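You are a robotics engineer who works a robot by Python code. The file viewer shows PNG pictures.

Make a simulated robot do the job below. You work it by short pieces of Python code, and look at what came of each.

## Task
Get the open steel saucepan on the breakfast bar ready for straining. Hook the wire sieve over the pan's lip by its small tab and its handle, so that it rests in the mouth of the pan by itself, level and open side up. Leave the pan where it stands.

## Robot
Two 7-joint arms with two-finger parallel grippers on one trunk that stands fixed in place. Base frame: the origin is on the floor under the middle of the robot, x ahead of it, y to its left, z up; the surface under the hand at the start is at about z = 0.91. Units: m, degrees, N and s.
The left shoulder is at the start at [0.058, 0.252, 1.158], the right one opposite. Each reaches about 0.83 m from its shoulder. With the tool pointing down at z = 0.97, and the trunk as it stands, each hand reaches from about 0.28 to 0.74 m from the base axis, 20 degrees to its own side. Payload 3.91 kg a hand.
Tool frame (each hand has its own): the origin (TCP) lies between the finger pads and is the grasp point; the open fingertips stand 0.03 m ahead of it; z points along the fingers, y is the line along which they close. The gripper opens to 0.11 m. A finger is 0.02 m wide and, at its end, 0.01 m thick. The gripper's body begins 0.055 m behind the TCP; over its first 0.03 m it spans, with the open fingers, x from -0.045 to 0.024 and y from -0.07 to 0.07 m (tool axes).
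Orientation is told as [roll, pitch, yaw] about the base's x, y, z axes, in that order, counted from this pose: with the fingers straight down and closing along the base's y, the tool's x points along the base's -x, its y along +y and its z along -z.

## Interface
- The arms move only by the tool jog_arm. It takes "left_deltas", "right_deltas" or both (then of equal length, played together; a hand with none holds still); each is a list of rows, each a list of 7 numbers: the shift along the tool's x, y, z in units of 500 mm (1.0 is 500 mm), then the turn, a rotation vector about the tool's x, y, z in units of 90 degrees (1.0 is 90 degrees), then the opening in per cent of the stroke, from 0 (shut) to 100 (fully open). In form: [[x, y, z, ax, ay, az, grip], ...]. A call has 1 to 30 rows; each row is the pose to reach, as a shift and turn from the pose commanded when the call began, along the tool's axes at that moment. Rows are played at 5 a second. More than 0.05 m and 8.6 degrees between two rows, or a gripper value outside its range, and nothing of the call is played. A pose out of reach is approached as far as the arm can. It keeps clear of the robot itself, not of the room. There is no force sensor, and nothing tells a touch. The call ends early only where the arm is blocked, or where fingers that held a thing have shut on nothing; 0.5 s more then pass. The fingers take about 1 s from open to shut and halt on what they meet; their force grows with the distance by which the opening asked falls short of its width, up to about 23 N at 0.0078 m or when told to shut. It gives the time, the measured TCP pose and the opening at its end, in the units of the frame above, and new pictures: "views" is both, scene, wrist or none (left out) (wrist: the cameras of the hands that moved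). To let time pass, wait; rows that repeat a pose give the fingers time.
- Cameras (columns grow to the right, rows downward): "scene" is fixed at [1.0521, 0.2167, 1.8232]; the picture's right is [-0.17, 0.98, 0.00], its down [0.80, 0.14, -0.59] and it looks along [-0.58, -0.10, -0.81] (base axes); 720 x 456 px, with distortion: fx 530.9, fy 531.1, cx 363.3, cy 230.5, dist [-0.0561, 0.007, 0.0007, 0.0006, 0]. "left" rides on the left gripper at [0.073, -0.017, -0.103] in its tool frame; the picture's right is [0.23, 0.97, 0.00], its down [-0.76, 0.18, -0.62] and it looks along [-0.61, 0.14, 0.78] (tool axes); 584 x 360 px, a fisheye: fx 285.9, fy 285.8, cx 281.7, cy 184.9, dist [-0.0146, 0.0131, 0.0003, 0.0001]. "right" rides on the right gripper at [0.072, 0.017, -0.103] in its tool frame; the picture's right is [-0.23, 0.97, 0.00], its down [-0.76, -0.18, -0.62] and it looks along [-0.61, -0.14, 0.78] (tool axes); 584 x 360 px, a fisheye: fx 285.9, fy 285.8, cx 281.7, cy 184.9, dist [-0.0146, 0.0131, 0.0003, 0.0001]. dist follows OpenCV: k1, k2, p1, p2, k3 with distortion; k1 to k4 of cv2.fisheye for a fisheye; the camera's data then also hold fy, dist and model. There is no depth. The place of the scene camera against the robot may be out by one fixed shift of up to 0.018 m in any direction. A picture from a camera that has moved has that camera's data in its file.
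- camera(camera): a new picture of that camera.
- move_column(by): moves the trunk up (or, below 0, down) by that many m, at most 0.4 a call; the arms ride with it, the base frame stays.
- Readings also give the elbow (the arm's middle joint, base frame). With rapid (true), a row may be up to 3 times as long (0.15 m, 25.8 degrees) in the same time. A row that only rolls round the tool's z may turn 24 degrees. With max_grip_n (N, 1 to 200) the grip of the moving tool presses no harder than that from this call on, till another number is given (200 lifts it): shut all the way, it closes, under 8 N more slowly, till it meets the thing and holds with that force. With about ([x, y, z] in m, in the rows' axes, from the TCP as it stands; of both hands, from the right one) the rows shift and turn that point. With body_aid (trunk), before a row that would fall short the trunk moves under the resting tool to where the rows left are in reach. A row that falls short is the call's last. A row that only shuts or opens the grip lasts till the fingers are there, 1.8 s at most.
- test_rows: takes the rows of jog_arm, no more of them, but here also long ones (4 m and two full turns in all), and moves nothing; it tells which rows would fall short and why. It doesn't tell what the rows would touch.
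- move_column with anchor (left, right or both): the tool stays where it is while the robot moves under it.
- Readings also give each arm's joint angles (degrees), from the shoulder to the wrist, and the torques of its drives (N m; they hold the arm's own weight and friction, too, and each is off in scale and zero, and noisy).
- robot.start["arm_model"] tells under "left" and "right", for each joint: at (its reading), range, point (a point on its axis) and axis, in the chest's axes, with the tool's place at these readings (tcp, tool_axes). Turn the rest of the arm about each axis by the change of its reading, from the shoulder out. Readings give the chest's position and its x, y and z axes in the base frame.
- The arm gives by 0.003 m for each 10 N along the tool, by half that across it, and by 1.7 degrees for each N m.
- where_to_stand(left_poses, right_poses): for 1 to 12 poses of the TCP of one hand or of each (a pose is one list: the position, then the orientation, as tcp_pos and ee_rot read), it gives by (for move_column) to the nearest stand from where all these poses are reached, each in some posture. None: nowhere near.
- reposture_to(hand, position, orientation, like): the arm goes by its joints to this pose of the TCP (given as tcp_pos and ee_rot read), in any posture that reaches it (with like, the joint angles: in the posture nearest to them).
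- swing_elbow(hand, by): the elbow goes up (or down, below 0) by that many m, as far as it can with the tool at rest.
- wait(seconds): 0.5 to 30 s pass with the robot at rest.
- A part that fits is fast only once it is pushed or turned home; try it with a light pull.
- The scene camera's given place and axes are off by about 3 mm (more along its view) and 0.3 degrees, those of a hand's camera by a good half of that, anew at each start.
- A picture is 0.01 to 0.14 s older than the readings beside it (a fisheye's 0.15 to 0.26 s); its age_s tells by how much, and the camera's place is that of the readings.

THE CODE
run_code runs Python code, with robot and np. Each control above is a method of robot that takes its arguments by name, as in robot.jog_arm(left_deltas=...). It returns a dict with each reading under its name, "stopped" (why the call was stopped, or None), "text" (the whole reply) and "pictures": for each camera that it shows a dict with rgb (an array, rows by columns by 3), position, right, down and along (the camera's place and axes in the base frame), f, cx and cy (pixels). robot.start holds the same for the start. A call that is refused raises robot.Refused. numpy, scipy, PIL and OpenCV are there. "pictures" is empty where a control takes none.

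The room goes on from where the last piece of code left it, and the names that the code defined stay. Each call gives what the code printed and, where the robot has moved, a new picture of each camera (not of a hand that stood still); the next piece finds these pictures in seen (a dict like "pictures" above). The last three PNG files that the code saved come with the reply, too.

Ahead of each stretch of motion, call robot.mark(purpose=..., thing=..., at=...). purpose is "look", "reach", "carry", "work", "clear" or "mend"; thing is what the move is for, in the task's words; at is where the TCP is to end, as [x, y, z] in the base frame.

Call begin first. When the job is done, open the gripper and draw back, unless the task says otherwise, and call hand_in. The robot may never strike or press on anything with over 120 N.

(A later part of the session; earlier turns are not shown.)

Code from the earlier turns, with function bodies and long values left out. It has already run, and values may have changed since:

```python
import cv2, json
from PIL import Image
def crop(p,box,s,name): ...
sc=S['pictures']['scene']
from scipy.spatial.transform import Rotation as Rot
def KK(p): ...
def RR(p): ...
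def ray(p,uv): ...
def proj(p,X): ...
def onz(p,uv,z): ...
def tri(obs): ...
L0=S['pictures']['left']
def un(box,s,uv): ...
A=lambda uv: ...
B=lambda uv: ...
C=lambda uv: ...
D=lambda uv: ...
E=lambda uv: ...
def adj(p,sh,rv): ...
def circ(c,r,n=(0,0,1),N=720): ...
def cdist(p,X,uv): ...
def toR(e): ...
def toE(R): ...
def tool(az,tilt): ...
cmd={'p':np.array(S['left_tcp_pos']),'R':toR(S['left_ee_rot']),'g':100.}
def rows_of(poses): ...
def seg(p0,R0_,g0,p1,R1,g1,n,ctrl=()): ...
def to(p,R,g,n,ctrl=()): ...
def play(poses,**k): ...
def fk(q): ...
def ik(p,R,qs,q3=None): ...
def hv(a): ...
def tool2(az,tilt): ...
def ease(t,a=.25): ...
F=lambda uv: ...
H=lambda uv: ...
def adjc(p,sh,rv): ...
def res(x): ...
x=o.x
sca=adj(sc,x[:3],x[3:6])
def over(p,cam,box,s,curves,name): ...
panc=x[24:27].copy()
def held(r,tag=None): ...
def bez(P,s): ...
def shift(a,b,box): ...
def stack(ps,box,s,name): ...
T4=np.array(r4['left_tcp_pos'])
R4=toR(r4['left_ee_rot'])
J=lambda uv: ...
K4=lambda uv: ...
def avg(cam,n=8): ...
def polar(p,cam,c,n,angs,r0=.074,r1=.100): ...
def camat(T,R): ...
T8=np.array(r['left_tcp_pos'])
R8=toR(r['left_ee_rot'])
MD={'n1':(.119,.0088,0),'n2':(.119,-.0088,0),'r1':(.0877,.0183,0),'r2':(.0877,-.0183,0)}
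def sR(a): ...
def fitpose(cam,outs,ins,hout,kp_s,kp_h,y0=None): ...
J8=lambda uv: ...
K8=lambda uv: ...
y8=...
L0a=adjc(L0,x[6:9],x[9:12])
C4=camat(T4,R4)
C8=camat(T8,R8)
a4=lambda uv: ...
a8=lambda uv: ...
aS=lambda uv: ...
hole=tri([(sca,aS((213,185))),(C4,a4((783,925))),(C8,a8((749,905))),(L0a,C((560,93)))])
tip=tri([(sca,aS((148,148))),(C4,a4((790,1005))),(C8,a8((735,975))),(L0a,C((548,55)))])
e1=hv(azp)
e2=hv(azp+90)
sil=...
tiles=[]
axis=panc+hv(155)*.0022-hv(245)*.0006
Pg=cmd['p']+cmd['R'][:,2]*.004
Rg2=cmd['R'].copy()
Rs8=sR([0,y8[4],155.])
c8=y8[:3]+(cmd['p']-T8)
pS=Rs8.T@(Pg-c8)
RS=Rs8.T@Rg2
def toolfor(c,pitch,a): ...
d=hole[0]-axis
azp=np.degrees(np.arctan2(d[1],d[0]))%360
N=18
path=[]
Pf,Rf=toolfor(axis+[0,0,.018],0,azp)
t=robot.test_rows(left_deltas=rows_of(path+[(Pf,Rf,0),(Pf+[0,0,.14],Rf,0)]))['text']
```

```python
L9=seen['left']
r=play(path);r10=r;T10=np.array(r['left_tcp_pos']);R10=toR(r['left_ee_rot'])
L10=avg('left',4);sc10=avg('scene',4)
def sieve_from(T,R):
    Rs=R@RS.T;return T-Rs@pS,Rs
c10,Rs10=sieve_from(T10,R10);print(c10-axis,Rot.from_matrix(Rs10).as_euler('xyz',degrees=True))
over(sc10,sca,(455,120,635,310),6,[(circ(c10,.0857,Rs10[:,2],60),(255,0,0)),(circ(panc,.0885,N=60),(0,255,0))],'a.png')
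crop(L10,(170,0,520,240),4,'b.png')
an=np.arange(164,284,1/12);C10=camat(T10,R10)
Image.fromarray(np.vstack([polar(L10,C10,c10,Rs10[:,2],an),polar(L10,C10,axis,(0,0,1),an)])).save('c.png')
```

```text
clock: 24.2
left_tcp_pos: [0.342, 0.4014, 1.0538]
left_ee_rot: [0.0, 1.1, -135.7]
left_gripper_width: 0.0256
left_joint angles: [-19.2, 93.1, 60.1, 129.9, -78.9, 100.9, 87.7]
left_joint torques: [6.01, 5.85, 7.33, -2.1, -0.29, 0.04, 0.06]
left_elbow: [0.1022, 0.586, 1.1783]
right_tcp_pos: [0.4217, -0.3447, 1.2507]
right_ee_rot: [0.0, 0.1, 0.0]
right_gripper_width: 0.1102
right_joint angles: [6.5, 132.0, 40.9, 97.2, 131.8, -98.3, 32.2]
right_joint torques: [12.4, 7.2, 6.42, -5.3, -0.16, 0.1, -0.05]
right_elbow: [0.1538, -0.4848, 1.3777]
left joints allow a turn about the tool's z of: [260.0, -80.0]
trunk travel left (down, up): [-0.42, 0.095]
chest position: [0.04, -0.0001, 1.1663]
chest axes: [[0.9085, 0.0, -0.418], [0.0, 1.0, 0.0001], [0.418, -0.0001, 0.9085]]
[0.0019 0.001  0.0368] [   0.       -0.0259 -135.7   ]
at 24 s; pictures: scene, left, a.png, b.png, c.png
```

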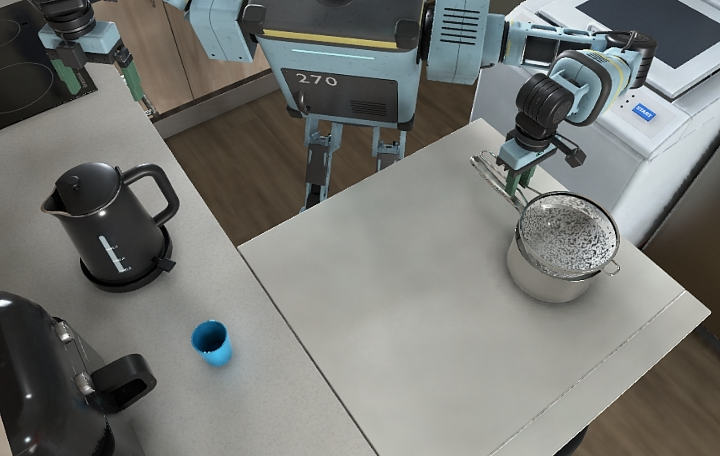

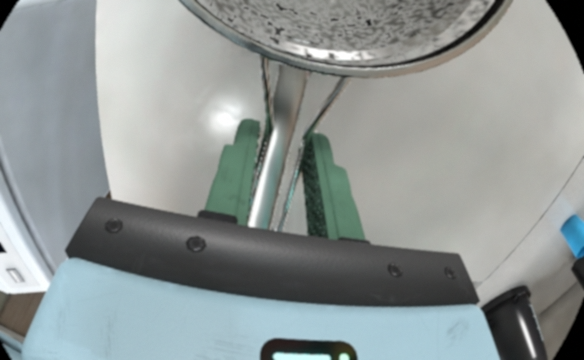

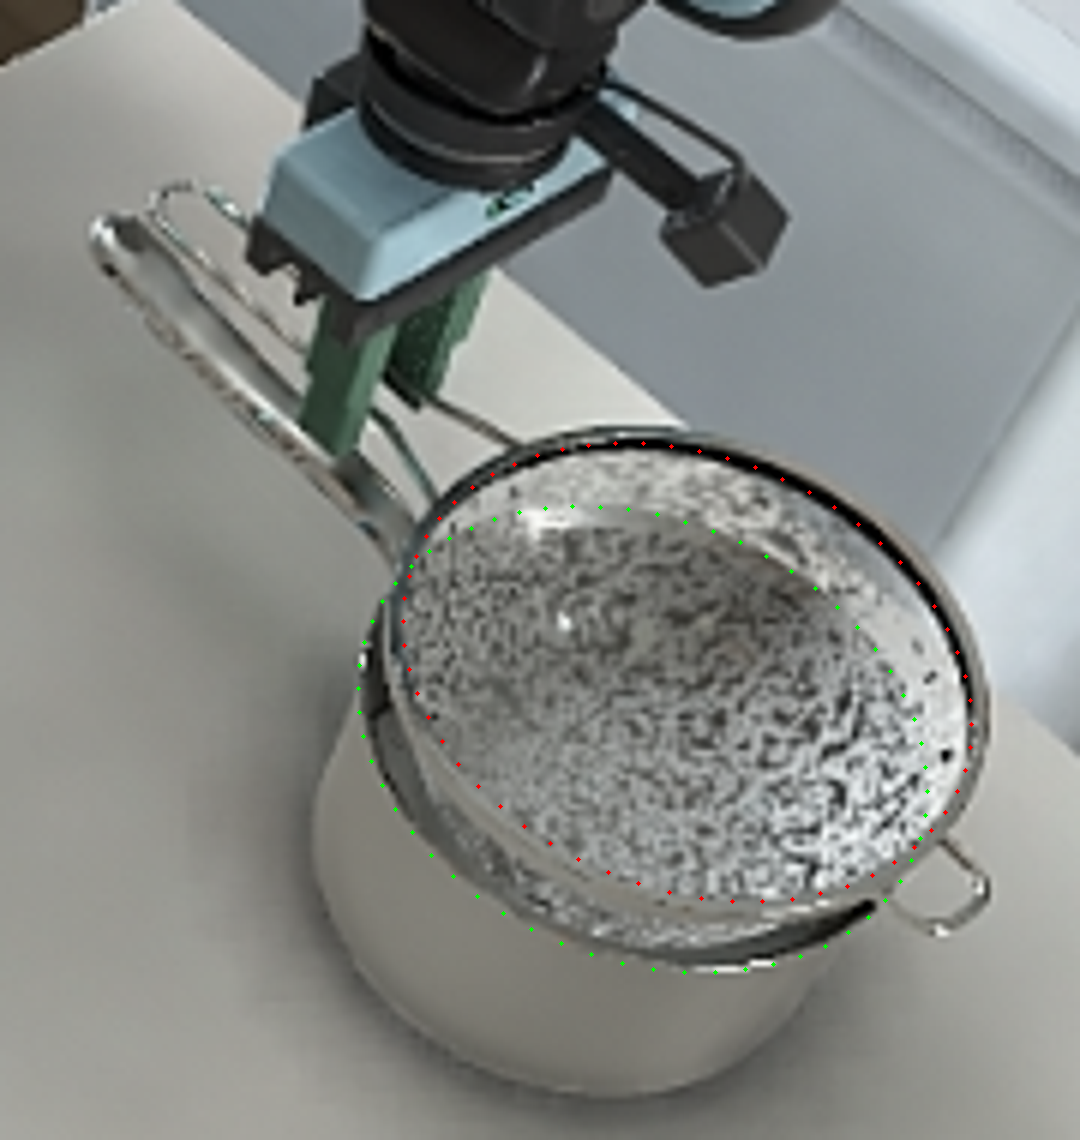

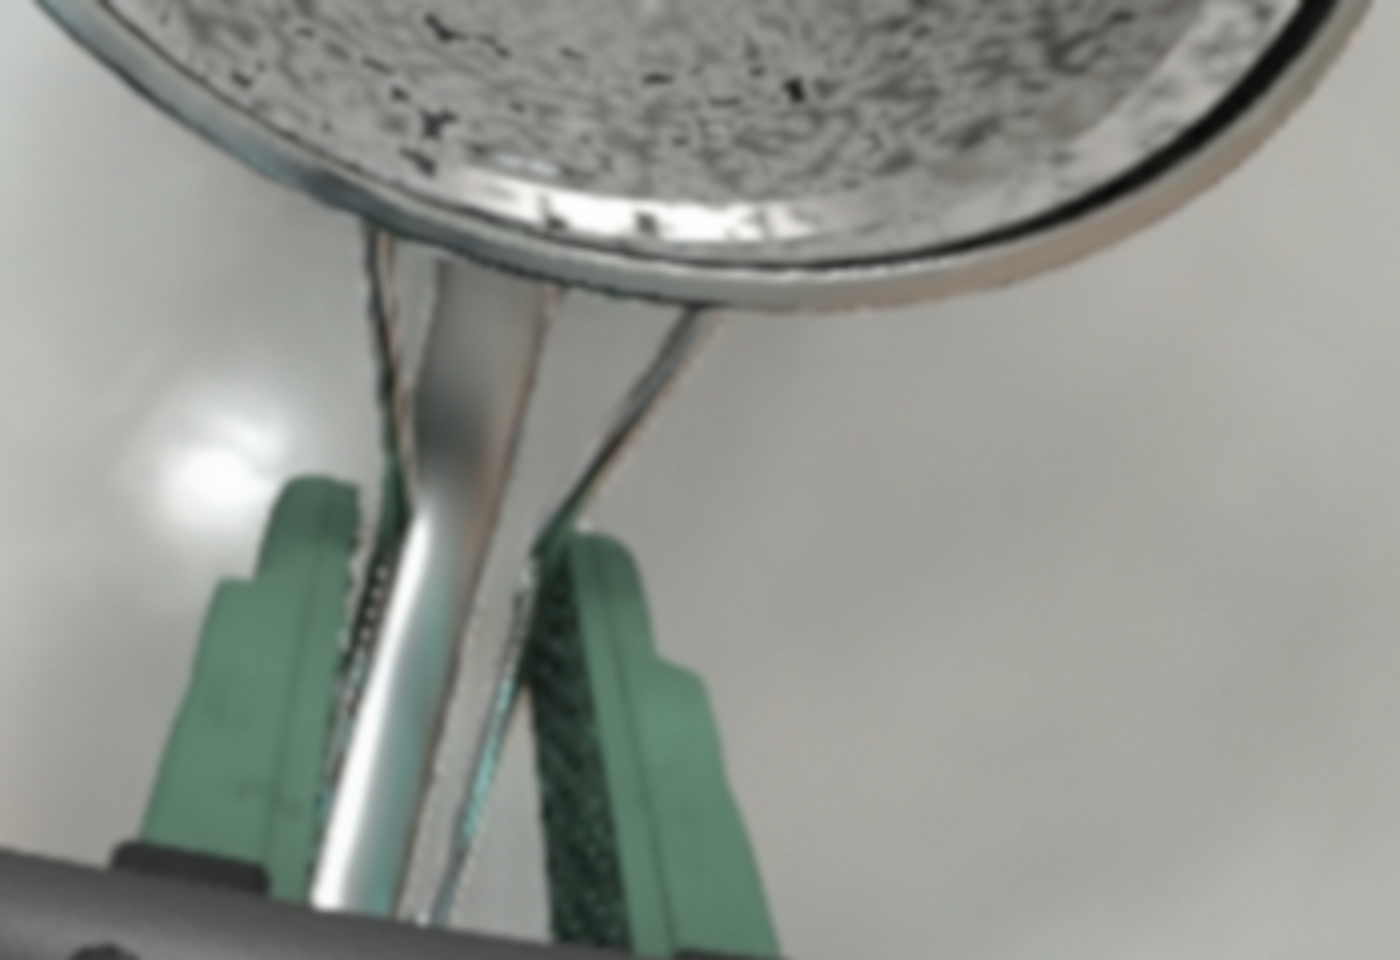

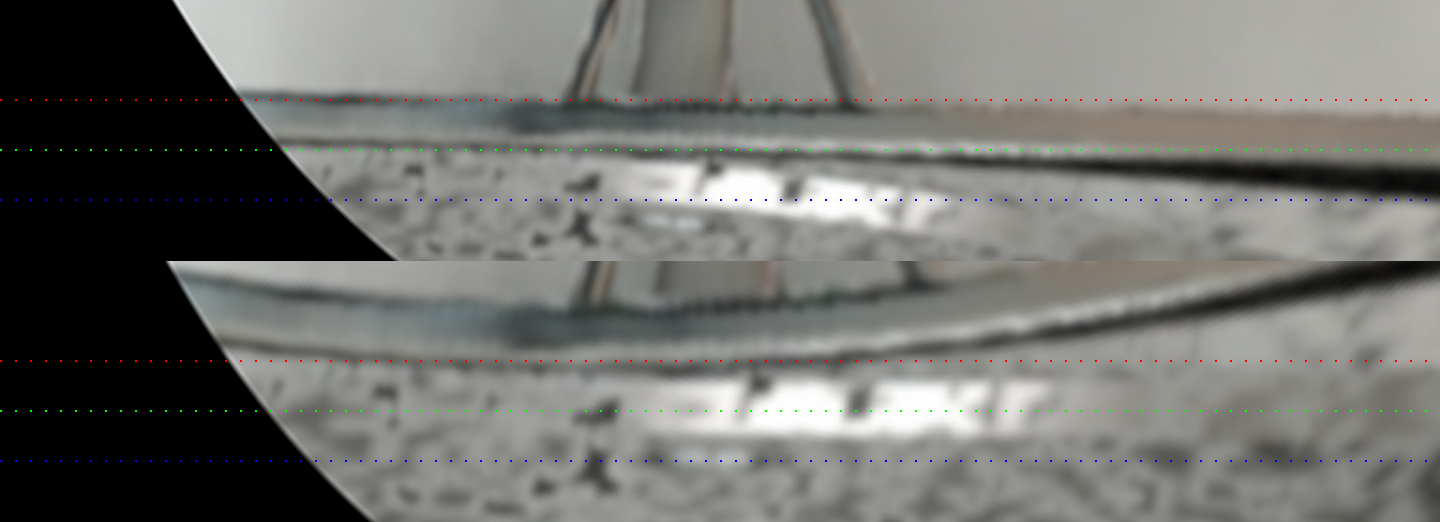

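```python
J10=lambda uv:un((455,120),6,uv)
MD['hend']=(.235,0,-.0005);MD['tab']=(-.1123,0,.001)
h10=K8([(32,2),(150,103),(270,180),(550,282),(800,312),(1000,287),(1150,225),(1270,140),(1372,8)])
y10=fitpose(C10,J10([(620,426),(530,443),(455,490),(720,436),(820,478),(910,548),(970,630),(990,710)]),J10([(440,748),(500,815),(580,865),(670,895),(770,902),(860,880)]),h10,
 dict(hend=J10((163,191)),tab=J10((970,916)),r1=J10((436,500)),r2=J10((520,444))),dict(r1=K8((708,311)),r2=K8((378,232))),np.r_[c10,0,0,224])
print('ring-axis',y10[:3]-axis,'ring-c10',y10[:3]-c10,shift(sc,sc10,(505,260,560,305)))
e1=hv(azp);e2=hv(azp+90)
def loc(X):X=np.atleast_2d(X)-axis;return np.c_[X@e1,X@e2]
print('pan handle edges',loc(onz(C10,K8([(412,510),(492,530),(312,890),(402,905)]),panc[2]-.009)))
print('sieve wires',loc(onz(C10,K8([(378,232),(708,311),(397,520),(543,555),(437,920)]),y10[2])))
print('sieve end',loc(y10[:3]+sR(y10[3:])@MD['hend']),loc(onz(sca,J10((163,191)),y10[2])),'ring',loc(y10[:3]))
lipi=onz(C10,K8([(470,165),(560,185),(650,197),(740,203),(800,203),(1080,140),(1140,80),(1185,10)]),panc[2]-.005)-axis;print(np.linalg.norm(lipi[:,:2],axis=1))
lipo=onz(C10,K8([(560,228),(650,239),(740,242),(810,236),(1080,140),(1140,80),(1185,10)]),panc[2])-axis;print(np.linalg.norm(lipo[:,:2],axis=1))
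```

```text
cost 7.6 along,side,up [ 0.001 -0.002  0.038] roll,pitch,az [ -2.4   0.  224.1]
ring-axis [0.0017 0.0008 0.038 ] ring-c10 [-0.0003 -0.0002  0.0011] [0.4719 0.9821]
pan handle edges [[ 0.1399 -0.0043]
 [ 0.1405  0.0091]
 [ 0.2283 -0.0065]
 [ 0.2283  0.0124]]
sieve wires [[ 0.086  -0.0185]
 [ 0.0858  0.0176]
 [ 0.1189 -0.0094]
 [ 0.1195  0.0083]
 [ 0.1826  0.0098]]
sieve end [[ 0.2332 -0.0007]] [[0.2347 0.001 ]] ring [[-0.0018  0.0006]]
[0.0834 0.0829 0.0828 0.0835 0.0844 0.092  0.0914 0.0901]
[0.0882 0.088  0.0882 0.0883 0.0898 0.0888 0.0873]
at 24 s; pictures: none, as the robot has not moved
```

```python
def rigid(dp,rv):
    c,_=sieve_from(cmd['p'],cmd['R']);Mx=Rot.from_rotvec(rv,degrees=True).as_matrix()
    return c+dp+Mx@(cmd['p']-c),Mx@cmd['R']
P11,R11=rigid(e1*.001+[0,0,-.0205],e1*1.6+np.array([0,0,.5]))
r=play(to(P11,R11,0,6));T11=np.array(r['left_tcp_pos']);R11m=toR(r['left_ee_rot'])
L11=avg('left',4);sc11=avg('scene',4)
c11,Rs11=sieve_from(T11,R11m);print(c11-axis,loc(c11))
over(sc11,sca,(455,120,635,310),6,[(circ(c11+[0,0,.001],.0857,N=60),(255,0,0)),(circ(panc,.0885,N=60),(0,255,0))],'a.png')
crop(L11,(170,0,520,240),4,'b.png')
print(shift(L10,L11,(440,5,520,60)),shift(sc,sc11,(462,150,480,178)))
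```

```text
clock: 25.7
left_tcp_pos: [0.34, 0.3981, 1.0331]
left_ee_rot: [1.5, 1.5, -135.4]
left_gripper_width: 0.0256
left_joint angles: [-20.5, 91.3, 58.1, 131.5, -82.2, 97.5, 87.6]
left_joint torques: [4.52, 5.57, 5.79, -2.15, -0.34, -0.12, 0.2]
left_elbow: [0.0927, 0.5816, 1.171]
right_tcp_pos: [0.421, -0.3448, 1.2509]
right_ee_rot: [0.0, 0.1, 0.0]
right_gripper_width: 0.1102
right_joint angles: [6.5, 132.0, 40.8, 97.2, 131.8, -98.3, 32.2]
right_joint torques: [12.26, 7.24, 6.21, -5.36, -0.2, 0.15, -0.02]
right_elbow: [0.1544, -0.4865, 1.3788]
left joints allow a turn about the tool's z of: [260.0, -80.0]
trunk travel left (down, up): [-0.42, 0.095]
chest position: [0.0394, -0.0001, 1.1664]
chest axes: [[0.9087, 0.0, -0.4174], [0.0, 1.0, 0.0001], [0.4174, -0.0001, 0.9087]]
[-0.0001 -0.0021  0.0171] [[0.0015 0.0014]]
[ 0.8048 -0.1513] [ 0.1633 -0.2267]
at 26 s; pictures: scene, left, a.png, b.png
```

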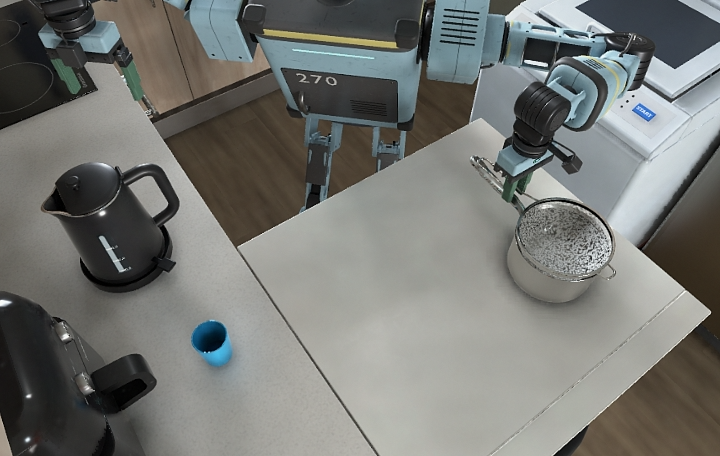

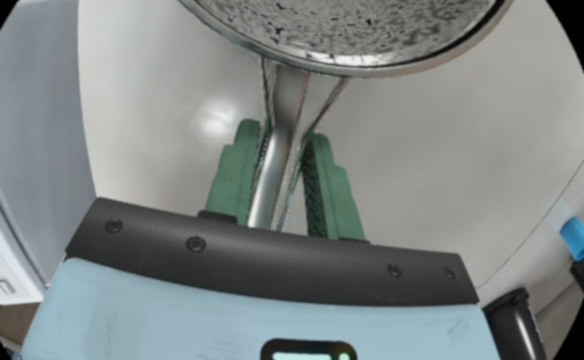

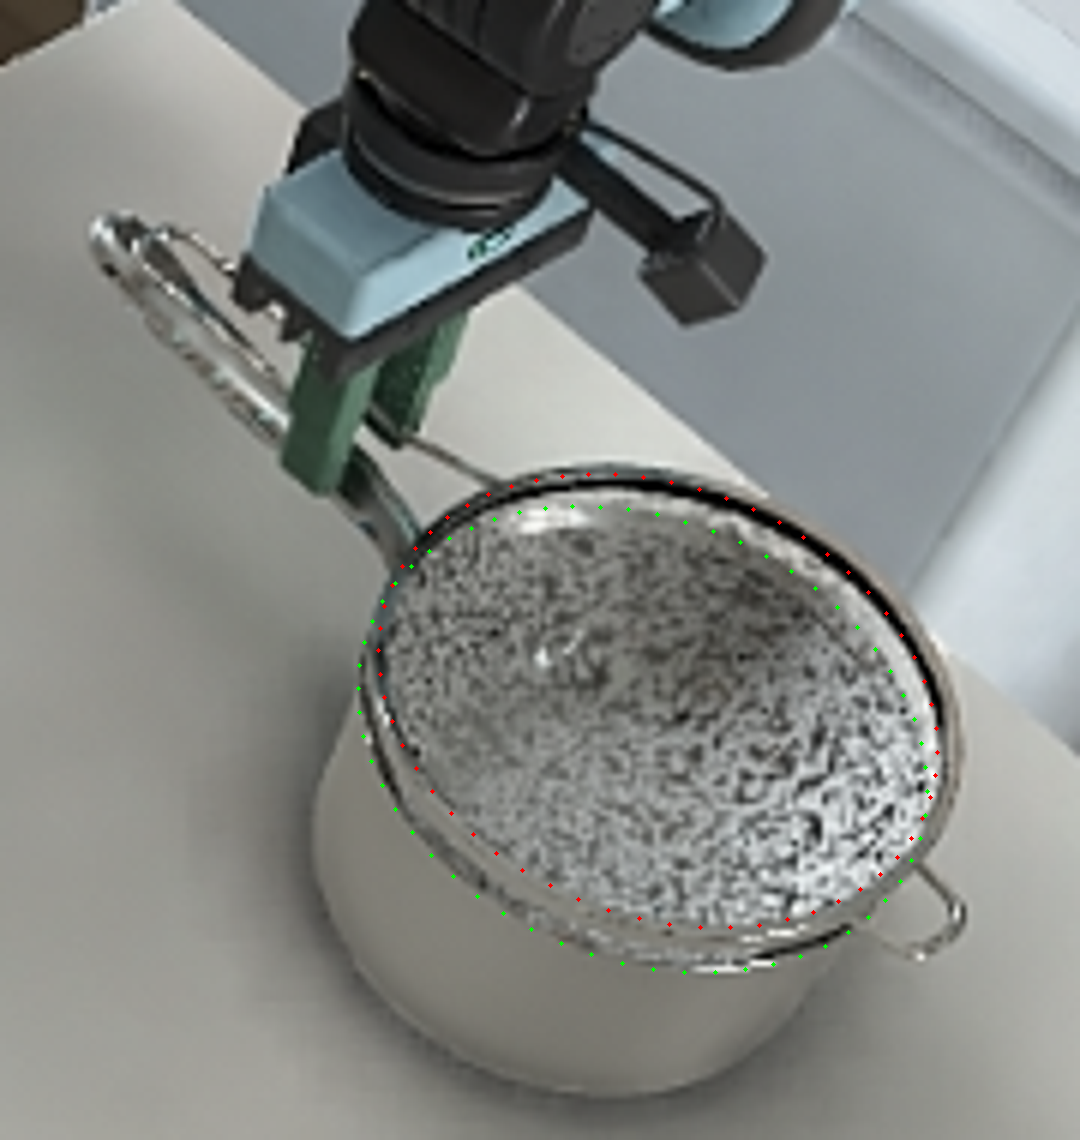

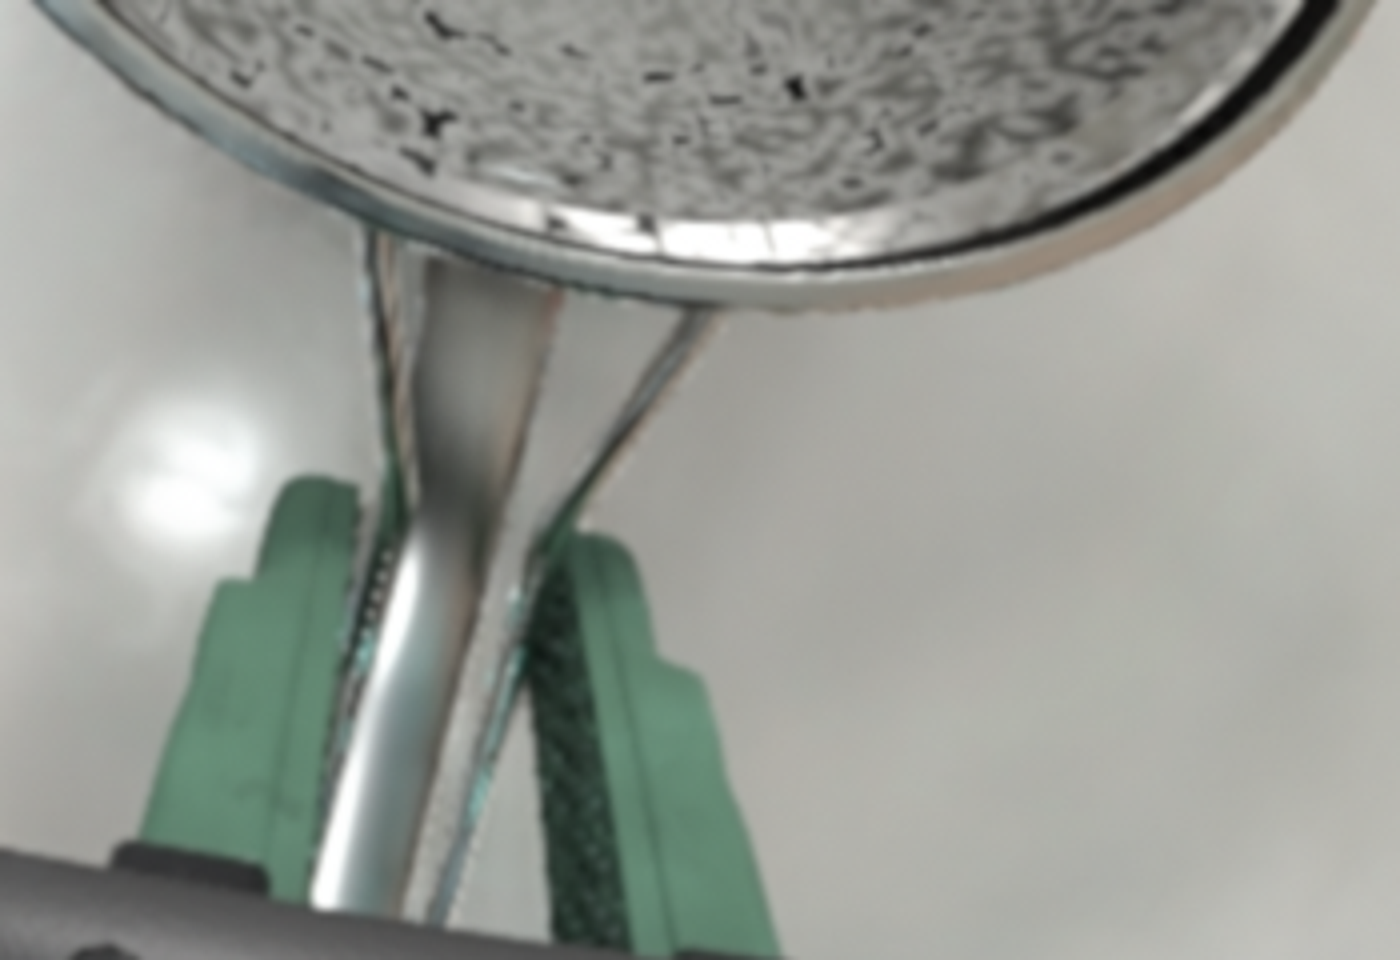

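```python
C11=camat(T11,R11m)
a=loc(onz(C11,K8([(408,540),(492,555)]),panc[2]-.009));b=loc(onz(C11,K8([(310,890),(412,905)]),panc[2]-.005));print('pan handle',a.mean(0),b.mean(0))
w=loc(onz(C11,K8([(378,232),(708,311),(397,520),(543,555),(437,920)]),c11[2]+.001));print(w,w[:2].mean(0),w[2:4].mean(0))
y11=fitpose(C11,J10([(600,463),(510,478),(430,522),(700,472),(800,515),(890,587),(945,665),(963,740)]),J10([(420,782),(480,845),(560,893),(650,921),(750,927),(840,903)]),h10,
 dict(tab=J10((945,941)),r1=J10((417,532)),r2=J10((497,482))),dict(r1=K8((708,311)),r2=K8((378,232))),np.r_[c11,0,0,224])
stack([L10,L11],(160,0,530,110),4,'c.png')
```

```text
pan handle [0.138  0.0027] [0.206  0.0028]
[[ 0.0895 -0.0174]
 [ 0.0894  0.0188]
 [ 0.1221 -0.0082]
 [ 0.1228  0.0094]
 [ 0.1853  0.0111]] [0.0894 0.0007] [0.1225 0.0006]
cost 12.1 along,side,up [0.0011 0.001  0.0204] roll,pitch,az [ -2.2   0.8 223.9]
at 26 s; pictures: c.png
```

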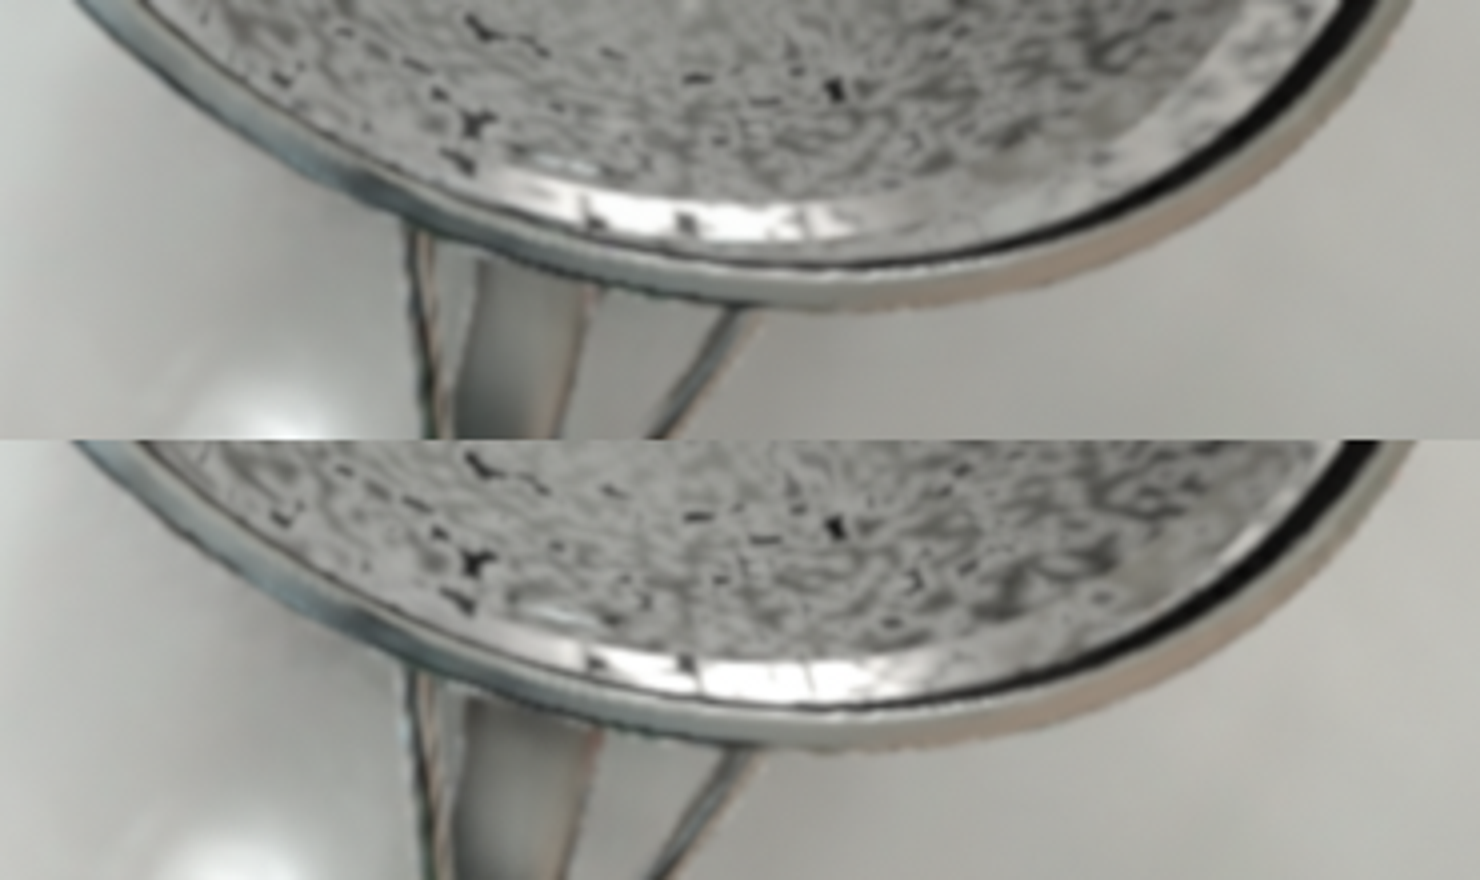

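```python
Pend=cmd['p']+[0,0,.14]
robot.mark(purpose="clear",thing="the wire sieve",at=Pend.tolist())
r=play([(cmd['p'],cmd['R'],60)]);T12=np.array(r['left_tcp_pos']);R12=toR(r['left_ee_rot'])
L12=avg('left',4);sc12=avg('scene',4)
over(sc12,sca,(455,120,635,310),6,[(circ(c11+[0,0,.001],.0857,N=60),(255,0,0)),(circ(panc,.0885,N=60),(0,255,0))],'a.png')
crop(L12,(170,0,520,240),4,'b.png')
```

```text
clock: 26.5
left_tcp_pos: [0.34, 0.3983, 1.0332]
left_ee_rot: [1.9, 1.2, -134.9]
left_gripper_width: 0.0656
left_joint angles: [-20.5, 90.9, 58.0, 131.5, -82.1, 97.3, 87.8]
left_joint torques: [4.76, 5.67, 6.58, -2.01, 0.04, -0.03, 0.09]
left_elbow: [0.0894, 0.5866, 1.169]
right_tcp_pos: [0.4213, -0.3448, 1.2508]
right_ee_rot: [0.0, 0.1, 0.0]
right_gripper_width: 0.1102
right_joint angles: [6.5, 132.0, 40.9, 97.2, 131.8, -98.3, 32.2]
right_joint torques: [12.71, 7.33, 6.24, -5.28, -0.18, 0.16, -0.02]
right_elbow: [0.1545, -0.4861, 1.3751]
left joints allow a turn about the tool's z of: [260.0, -80.0]
trunk travel left (down, up): [-0.42, 0.095]
chest position: [0.0397, -0.0001, 1.1664]
chest axes: [[0.9086, 0.0, -0.4177], [0.0, 1.0, 0.0001], [0.4177, -0.0001, 0.9086]]
at 27 s; pictures: scene, left, a.png, b.png
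```

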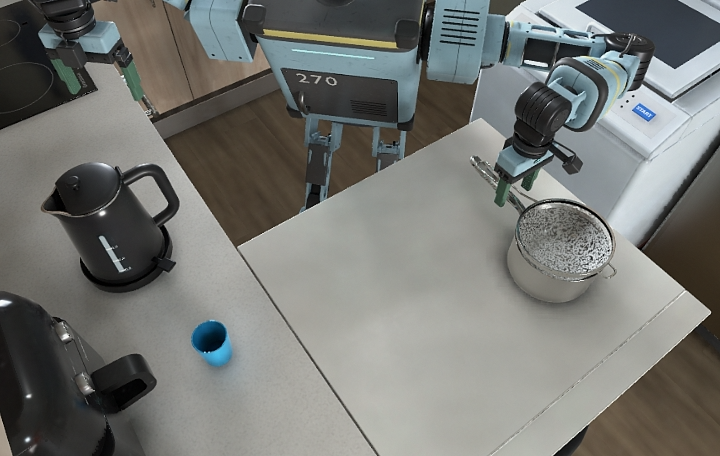

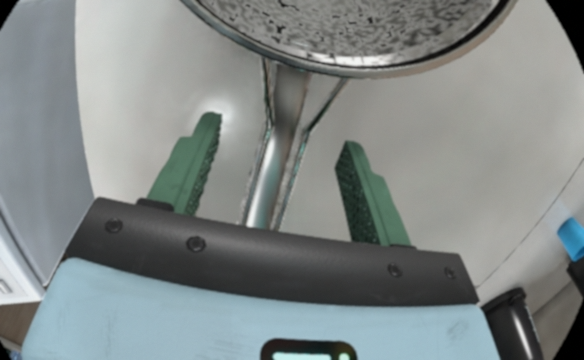

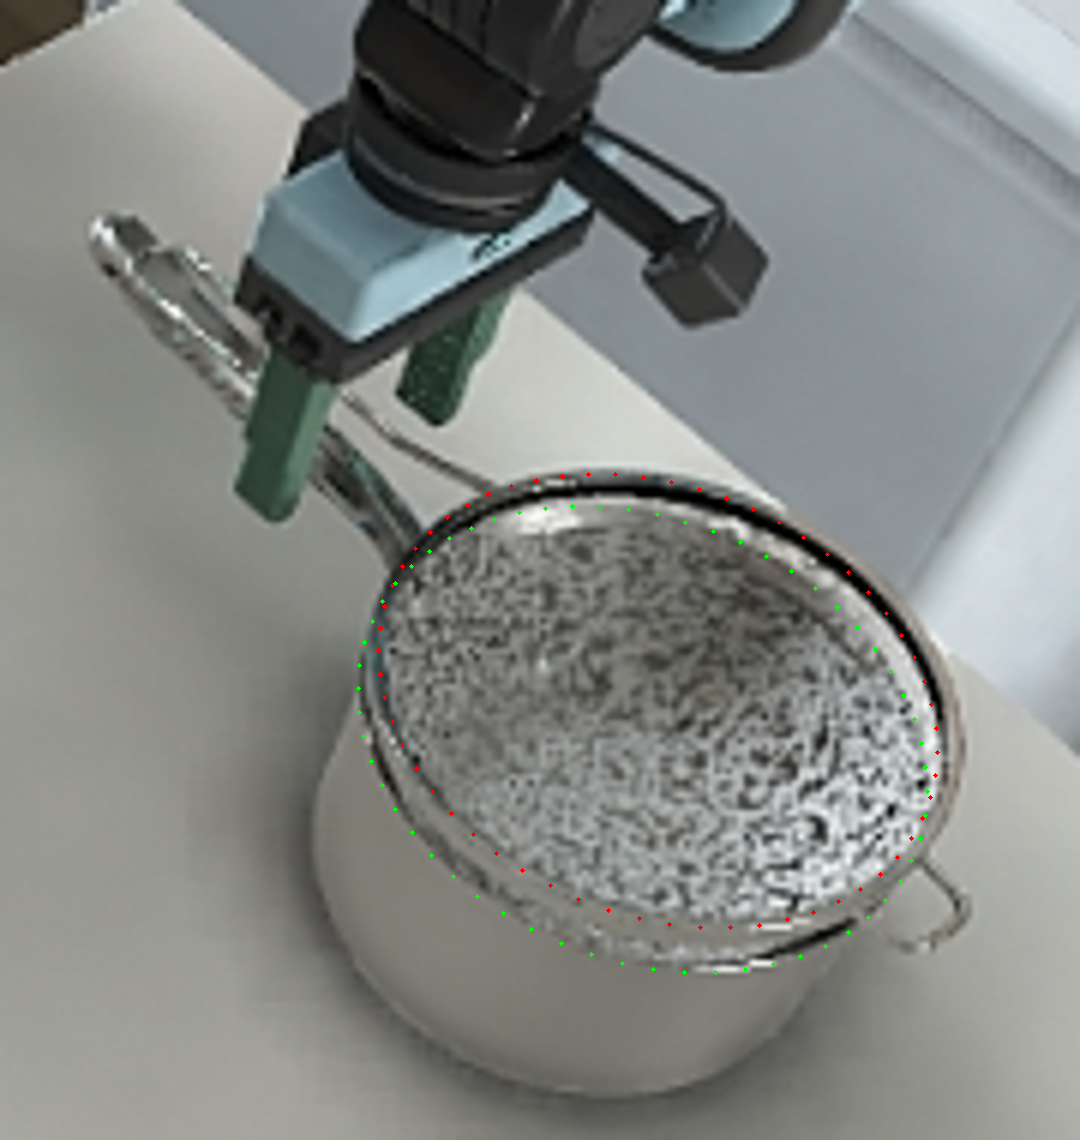

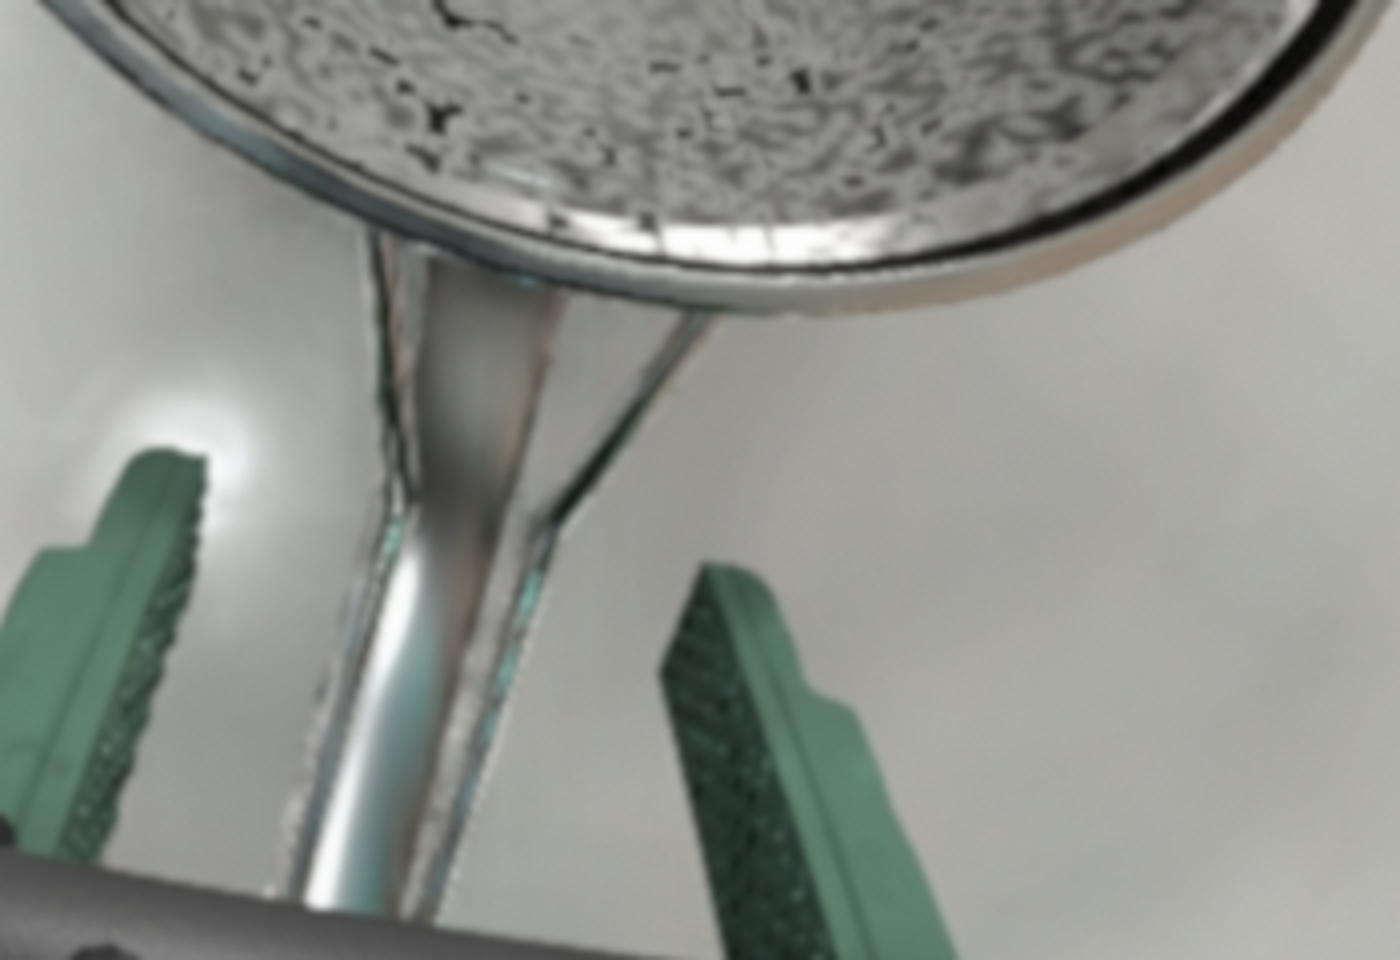

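```python
r=play(to(Pend,cmd['R'],100,8));T13=np.array(r['left_tcp_pos']);R13=toR(r['left_ee_rot'])
La=avg('left',3);sa=avg('scene',3)
robot.wait(seconds=3)
L13=avg('left',4);sc13=avg('scene',6)
print('creep',shift(sa,sc13,(600,258,622,284)),shift(La,L13,(235,20,340,230)),'pan tip',shift(sc,sc13,(462,150,477,168)),'pan base',shift(sc,sc13,(500,283,575,308)))
crop(sc13,(455,120,635,310),6,'a.png');crop(L13,(170,0,520,240),4,'b.png')
Image.fromarray(np.clip(np.abs(sc13['rgb'].astype(int)-sc['rgb'])*3,0,255).astype(np.uint8)).save('c.png')
```

```text
clock: 28.6
left_tcp_pos: [0.3409, 0.3989, 1.172]
left_ee_rot: [1.8, 1.0, -135.2]
left_gripper_width: 0.1086
left_joint angles: [-11.1, 100.7, 70.8, 119.6, -64.5, 112.4, 88.8]
left_joint torques: [6.14, 6.83, 6.11, -3.66, -0.01, -0.03, 0.13]
left_elbow: [0.1193, 0.5728, 1.2247]
right_tcp_pos: [0.4214, -0.3446, 1.2508]
right_ee_rot: [0.0, 0.1, 0.0]
right_gripper_width: 0.1102
right_joint angles: [6.6, 132.0, 40.9, 97.1, 131.8, -98.4, 32.2]
right_joint torques: [12.3, 7.25, 6.34, -5.36, -0.18, 0.13, -0.02]
right_elbow: [0.1545, -0.4861, 1.3751]
left joints allow a turn about the tool's z of: [260.0, -80.0]
trunk travel left (down, up): [-0.42, 0.095]
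chest position: [0.04, 0.0001, 1.1657]
chest axes: [[0.908, 0.0, -0.419], [0.0, 1.0, 0.0], [0.419, 0.0, 0.908]]
creep [-0.0095 -0.0057] [ 0.1813 -0.3493] pan tip [0.2346 0.4154] pan base [ 0.4047 -0.1439]
at 32 s; pictures: scene, left, a.png, b.png, c.png
```

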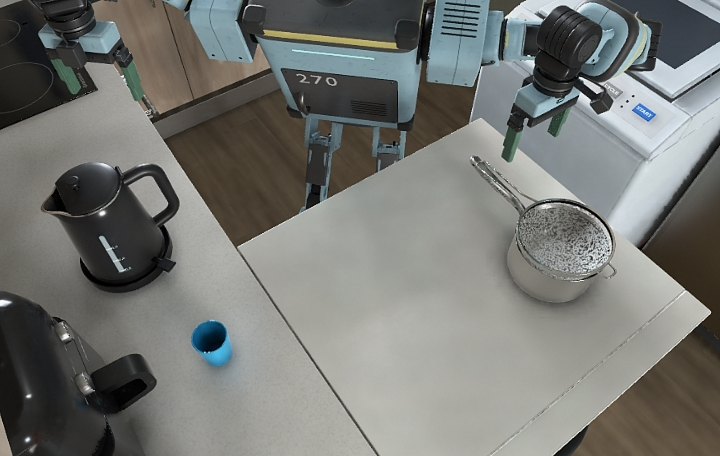

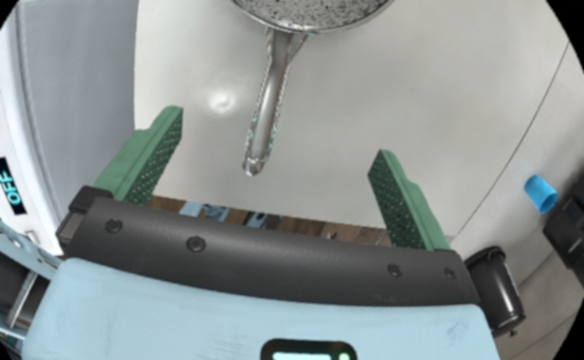

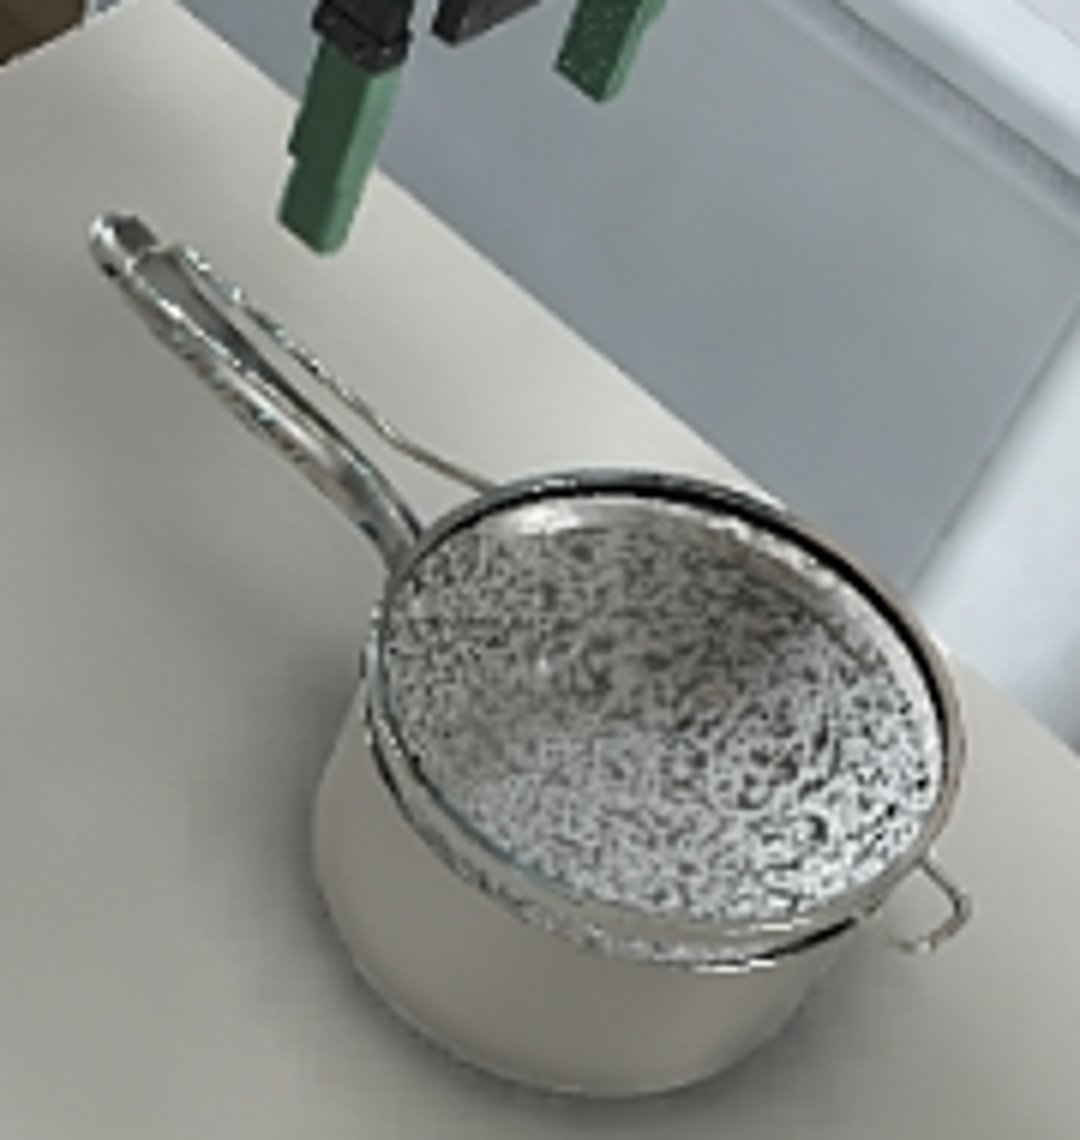

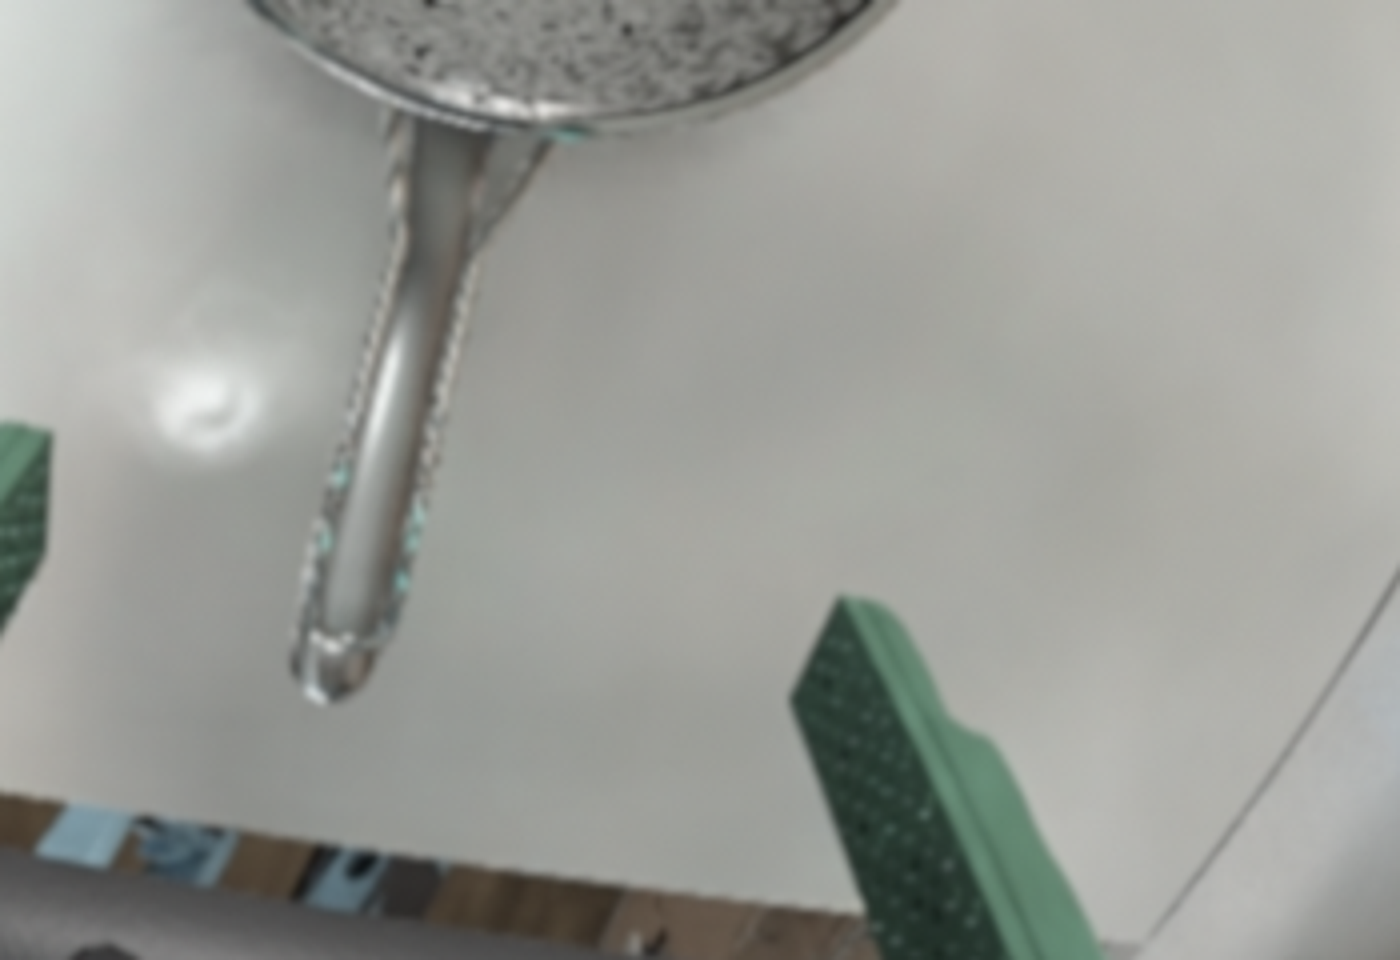

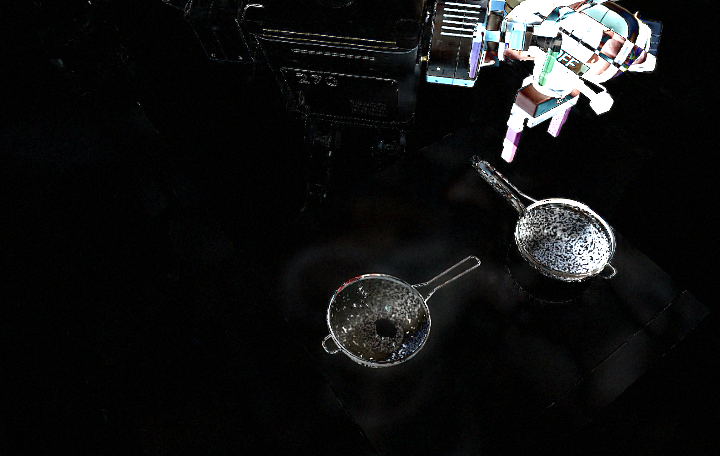

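```python
y13=fitpose(camat(T13,R13),J10([(600,469),(510,482),(430,524),(700,477),(800,516),(890,585),(947,662),(966,740)]),J10([(420,780),(480,843),(560,891),(650,918),(750,923),(840,899)]),
 K8([(245,2),(320,68),(440,123),(600,139),(720,117),(820,70),(902,4)]),
 dict(hend=J10((143,254)),tab=J10((951,931)),r1=J10((416,535)),r2=J10((491,489)),n2=J10((393,438))),dict(hend=K8((342,646)),r1=K8((548,140)),r2=K8((392,110))),np.r_[c11,0,2,224])
print('tilt',np.degrees(np.arccos(sR(y13[3:])[2,2])))
```

```text
cost 17.6 along,side,up [0.0017 0.001  0.0195] roll,pitch,az [ -2.3   2.9 224.6]
tilt 3.6863158968794094
at 32 s; pictures: none, as the robot has not moved
```

Request:
hand_in()

```text
Handed in.
```

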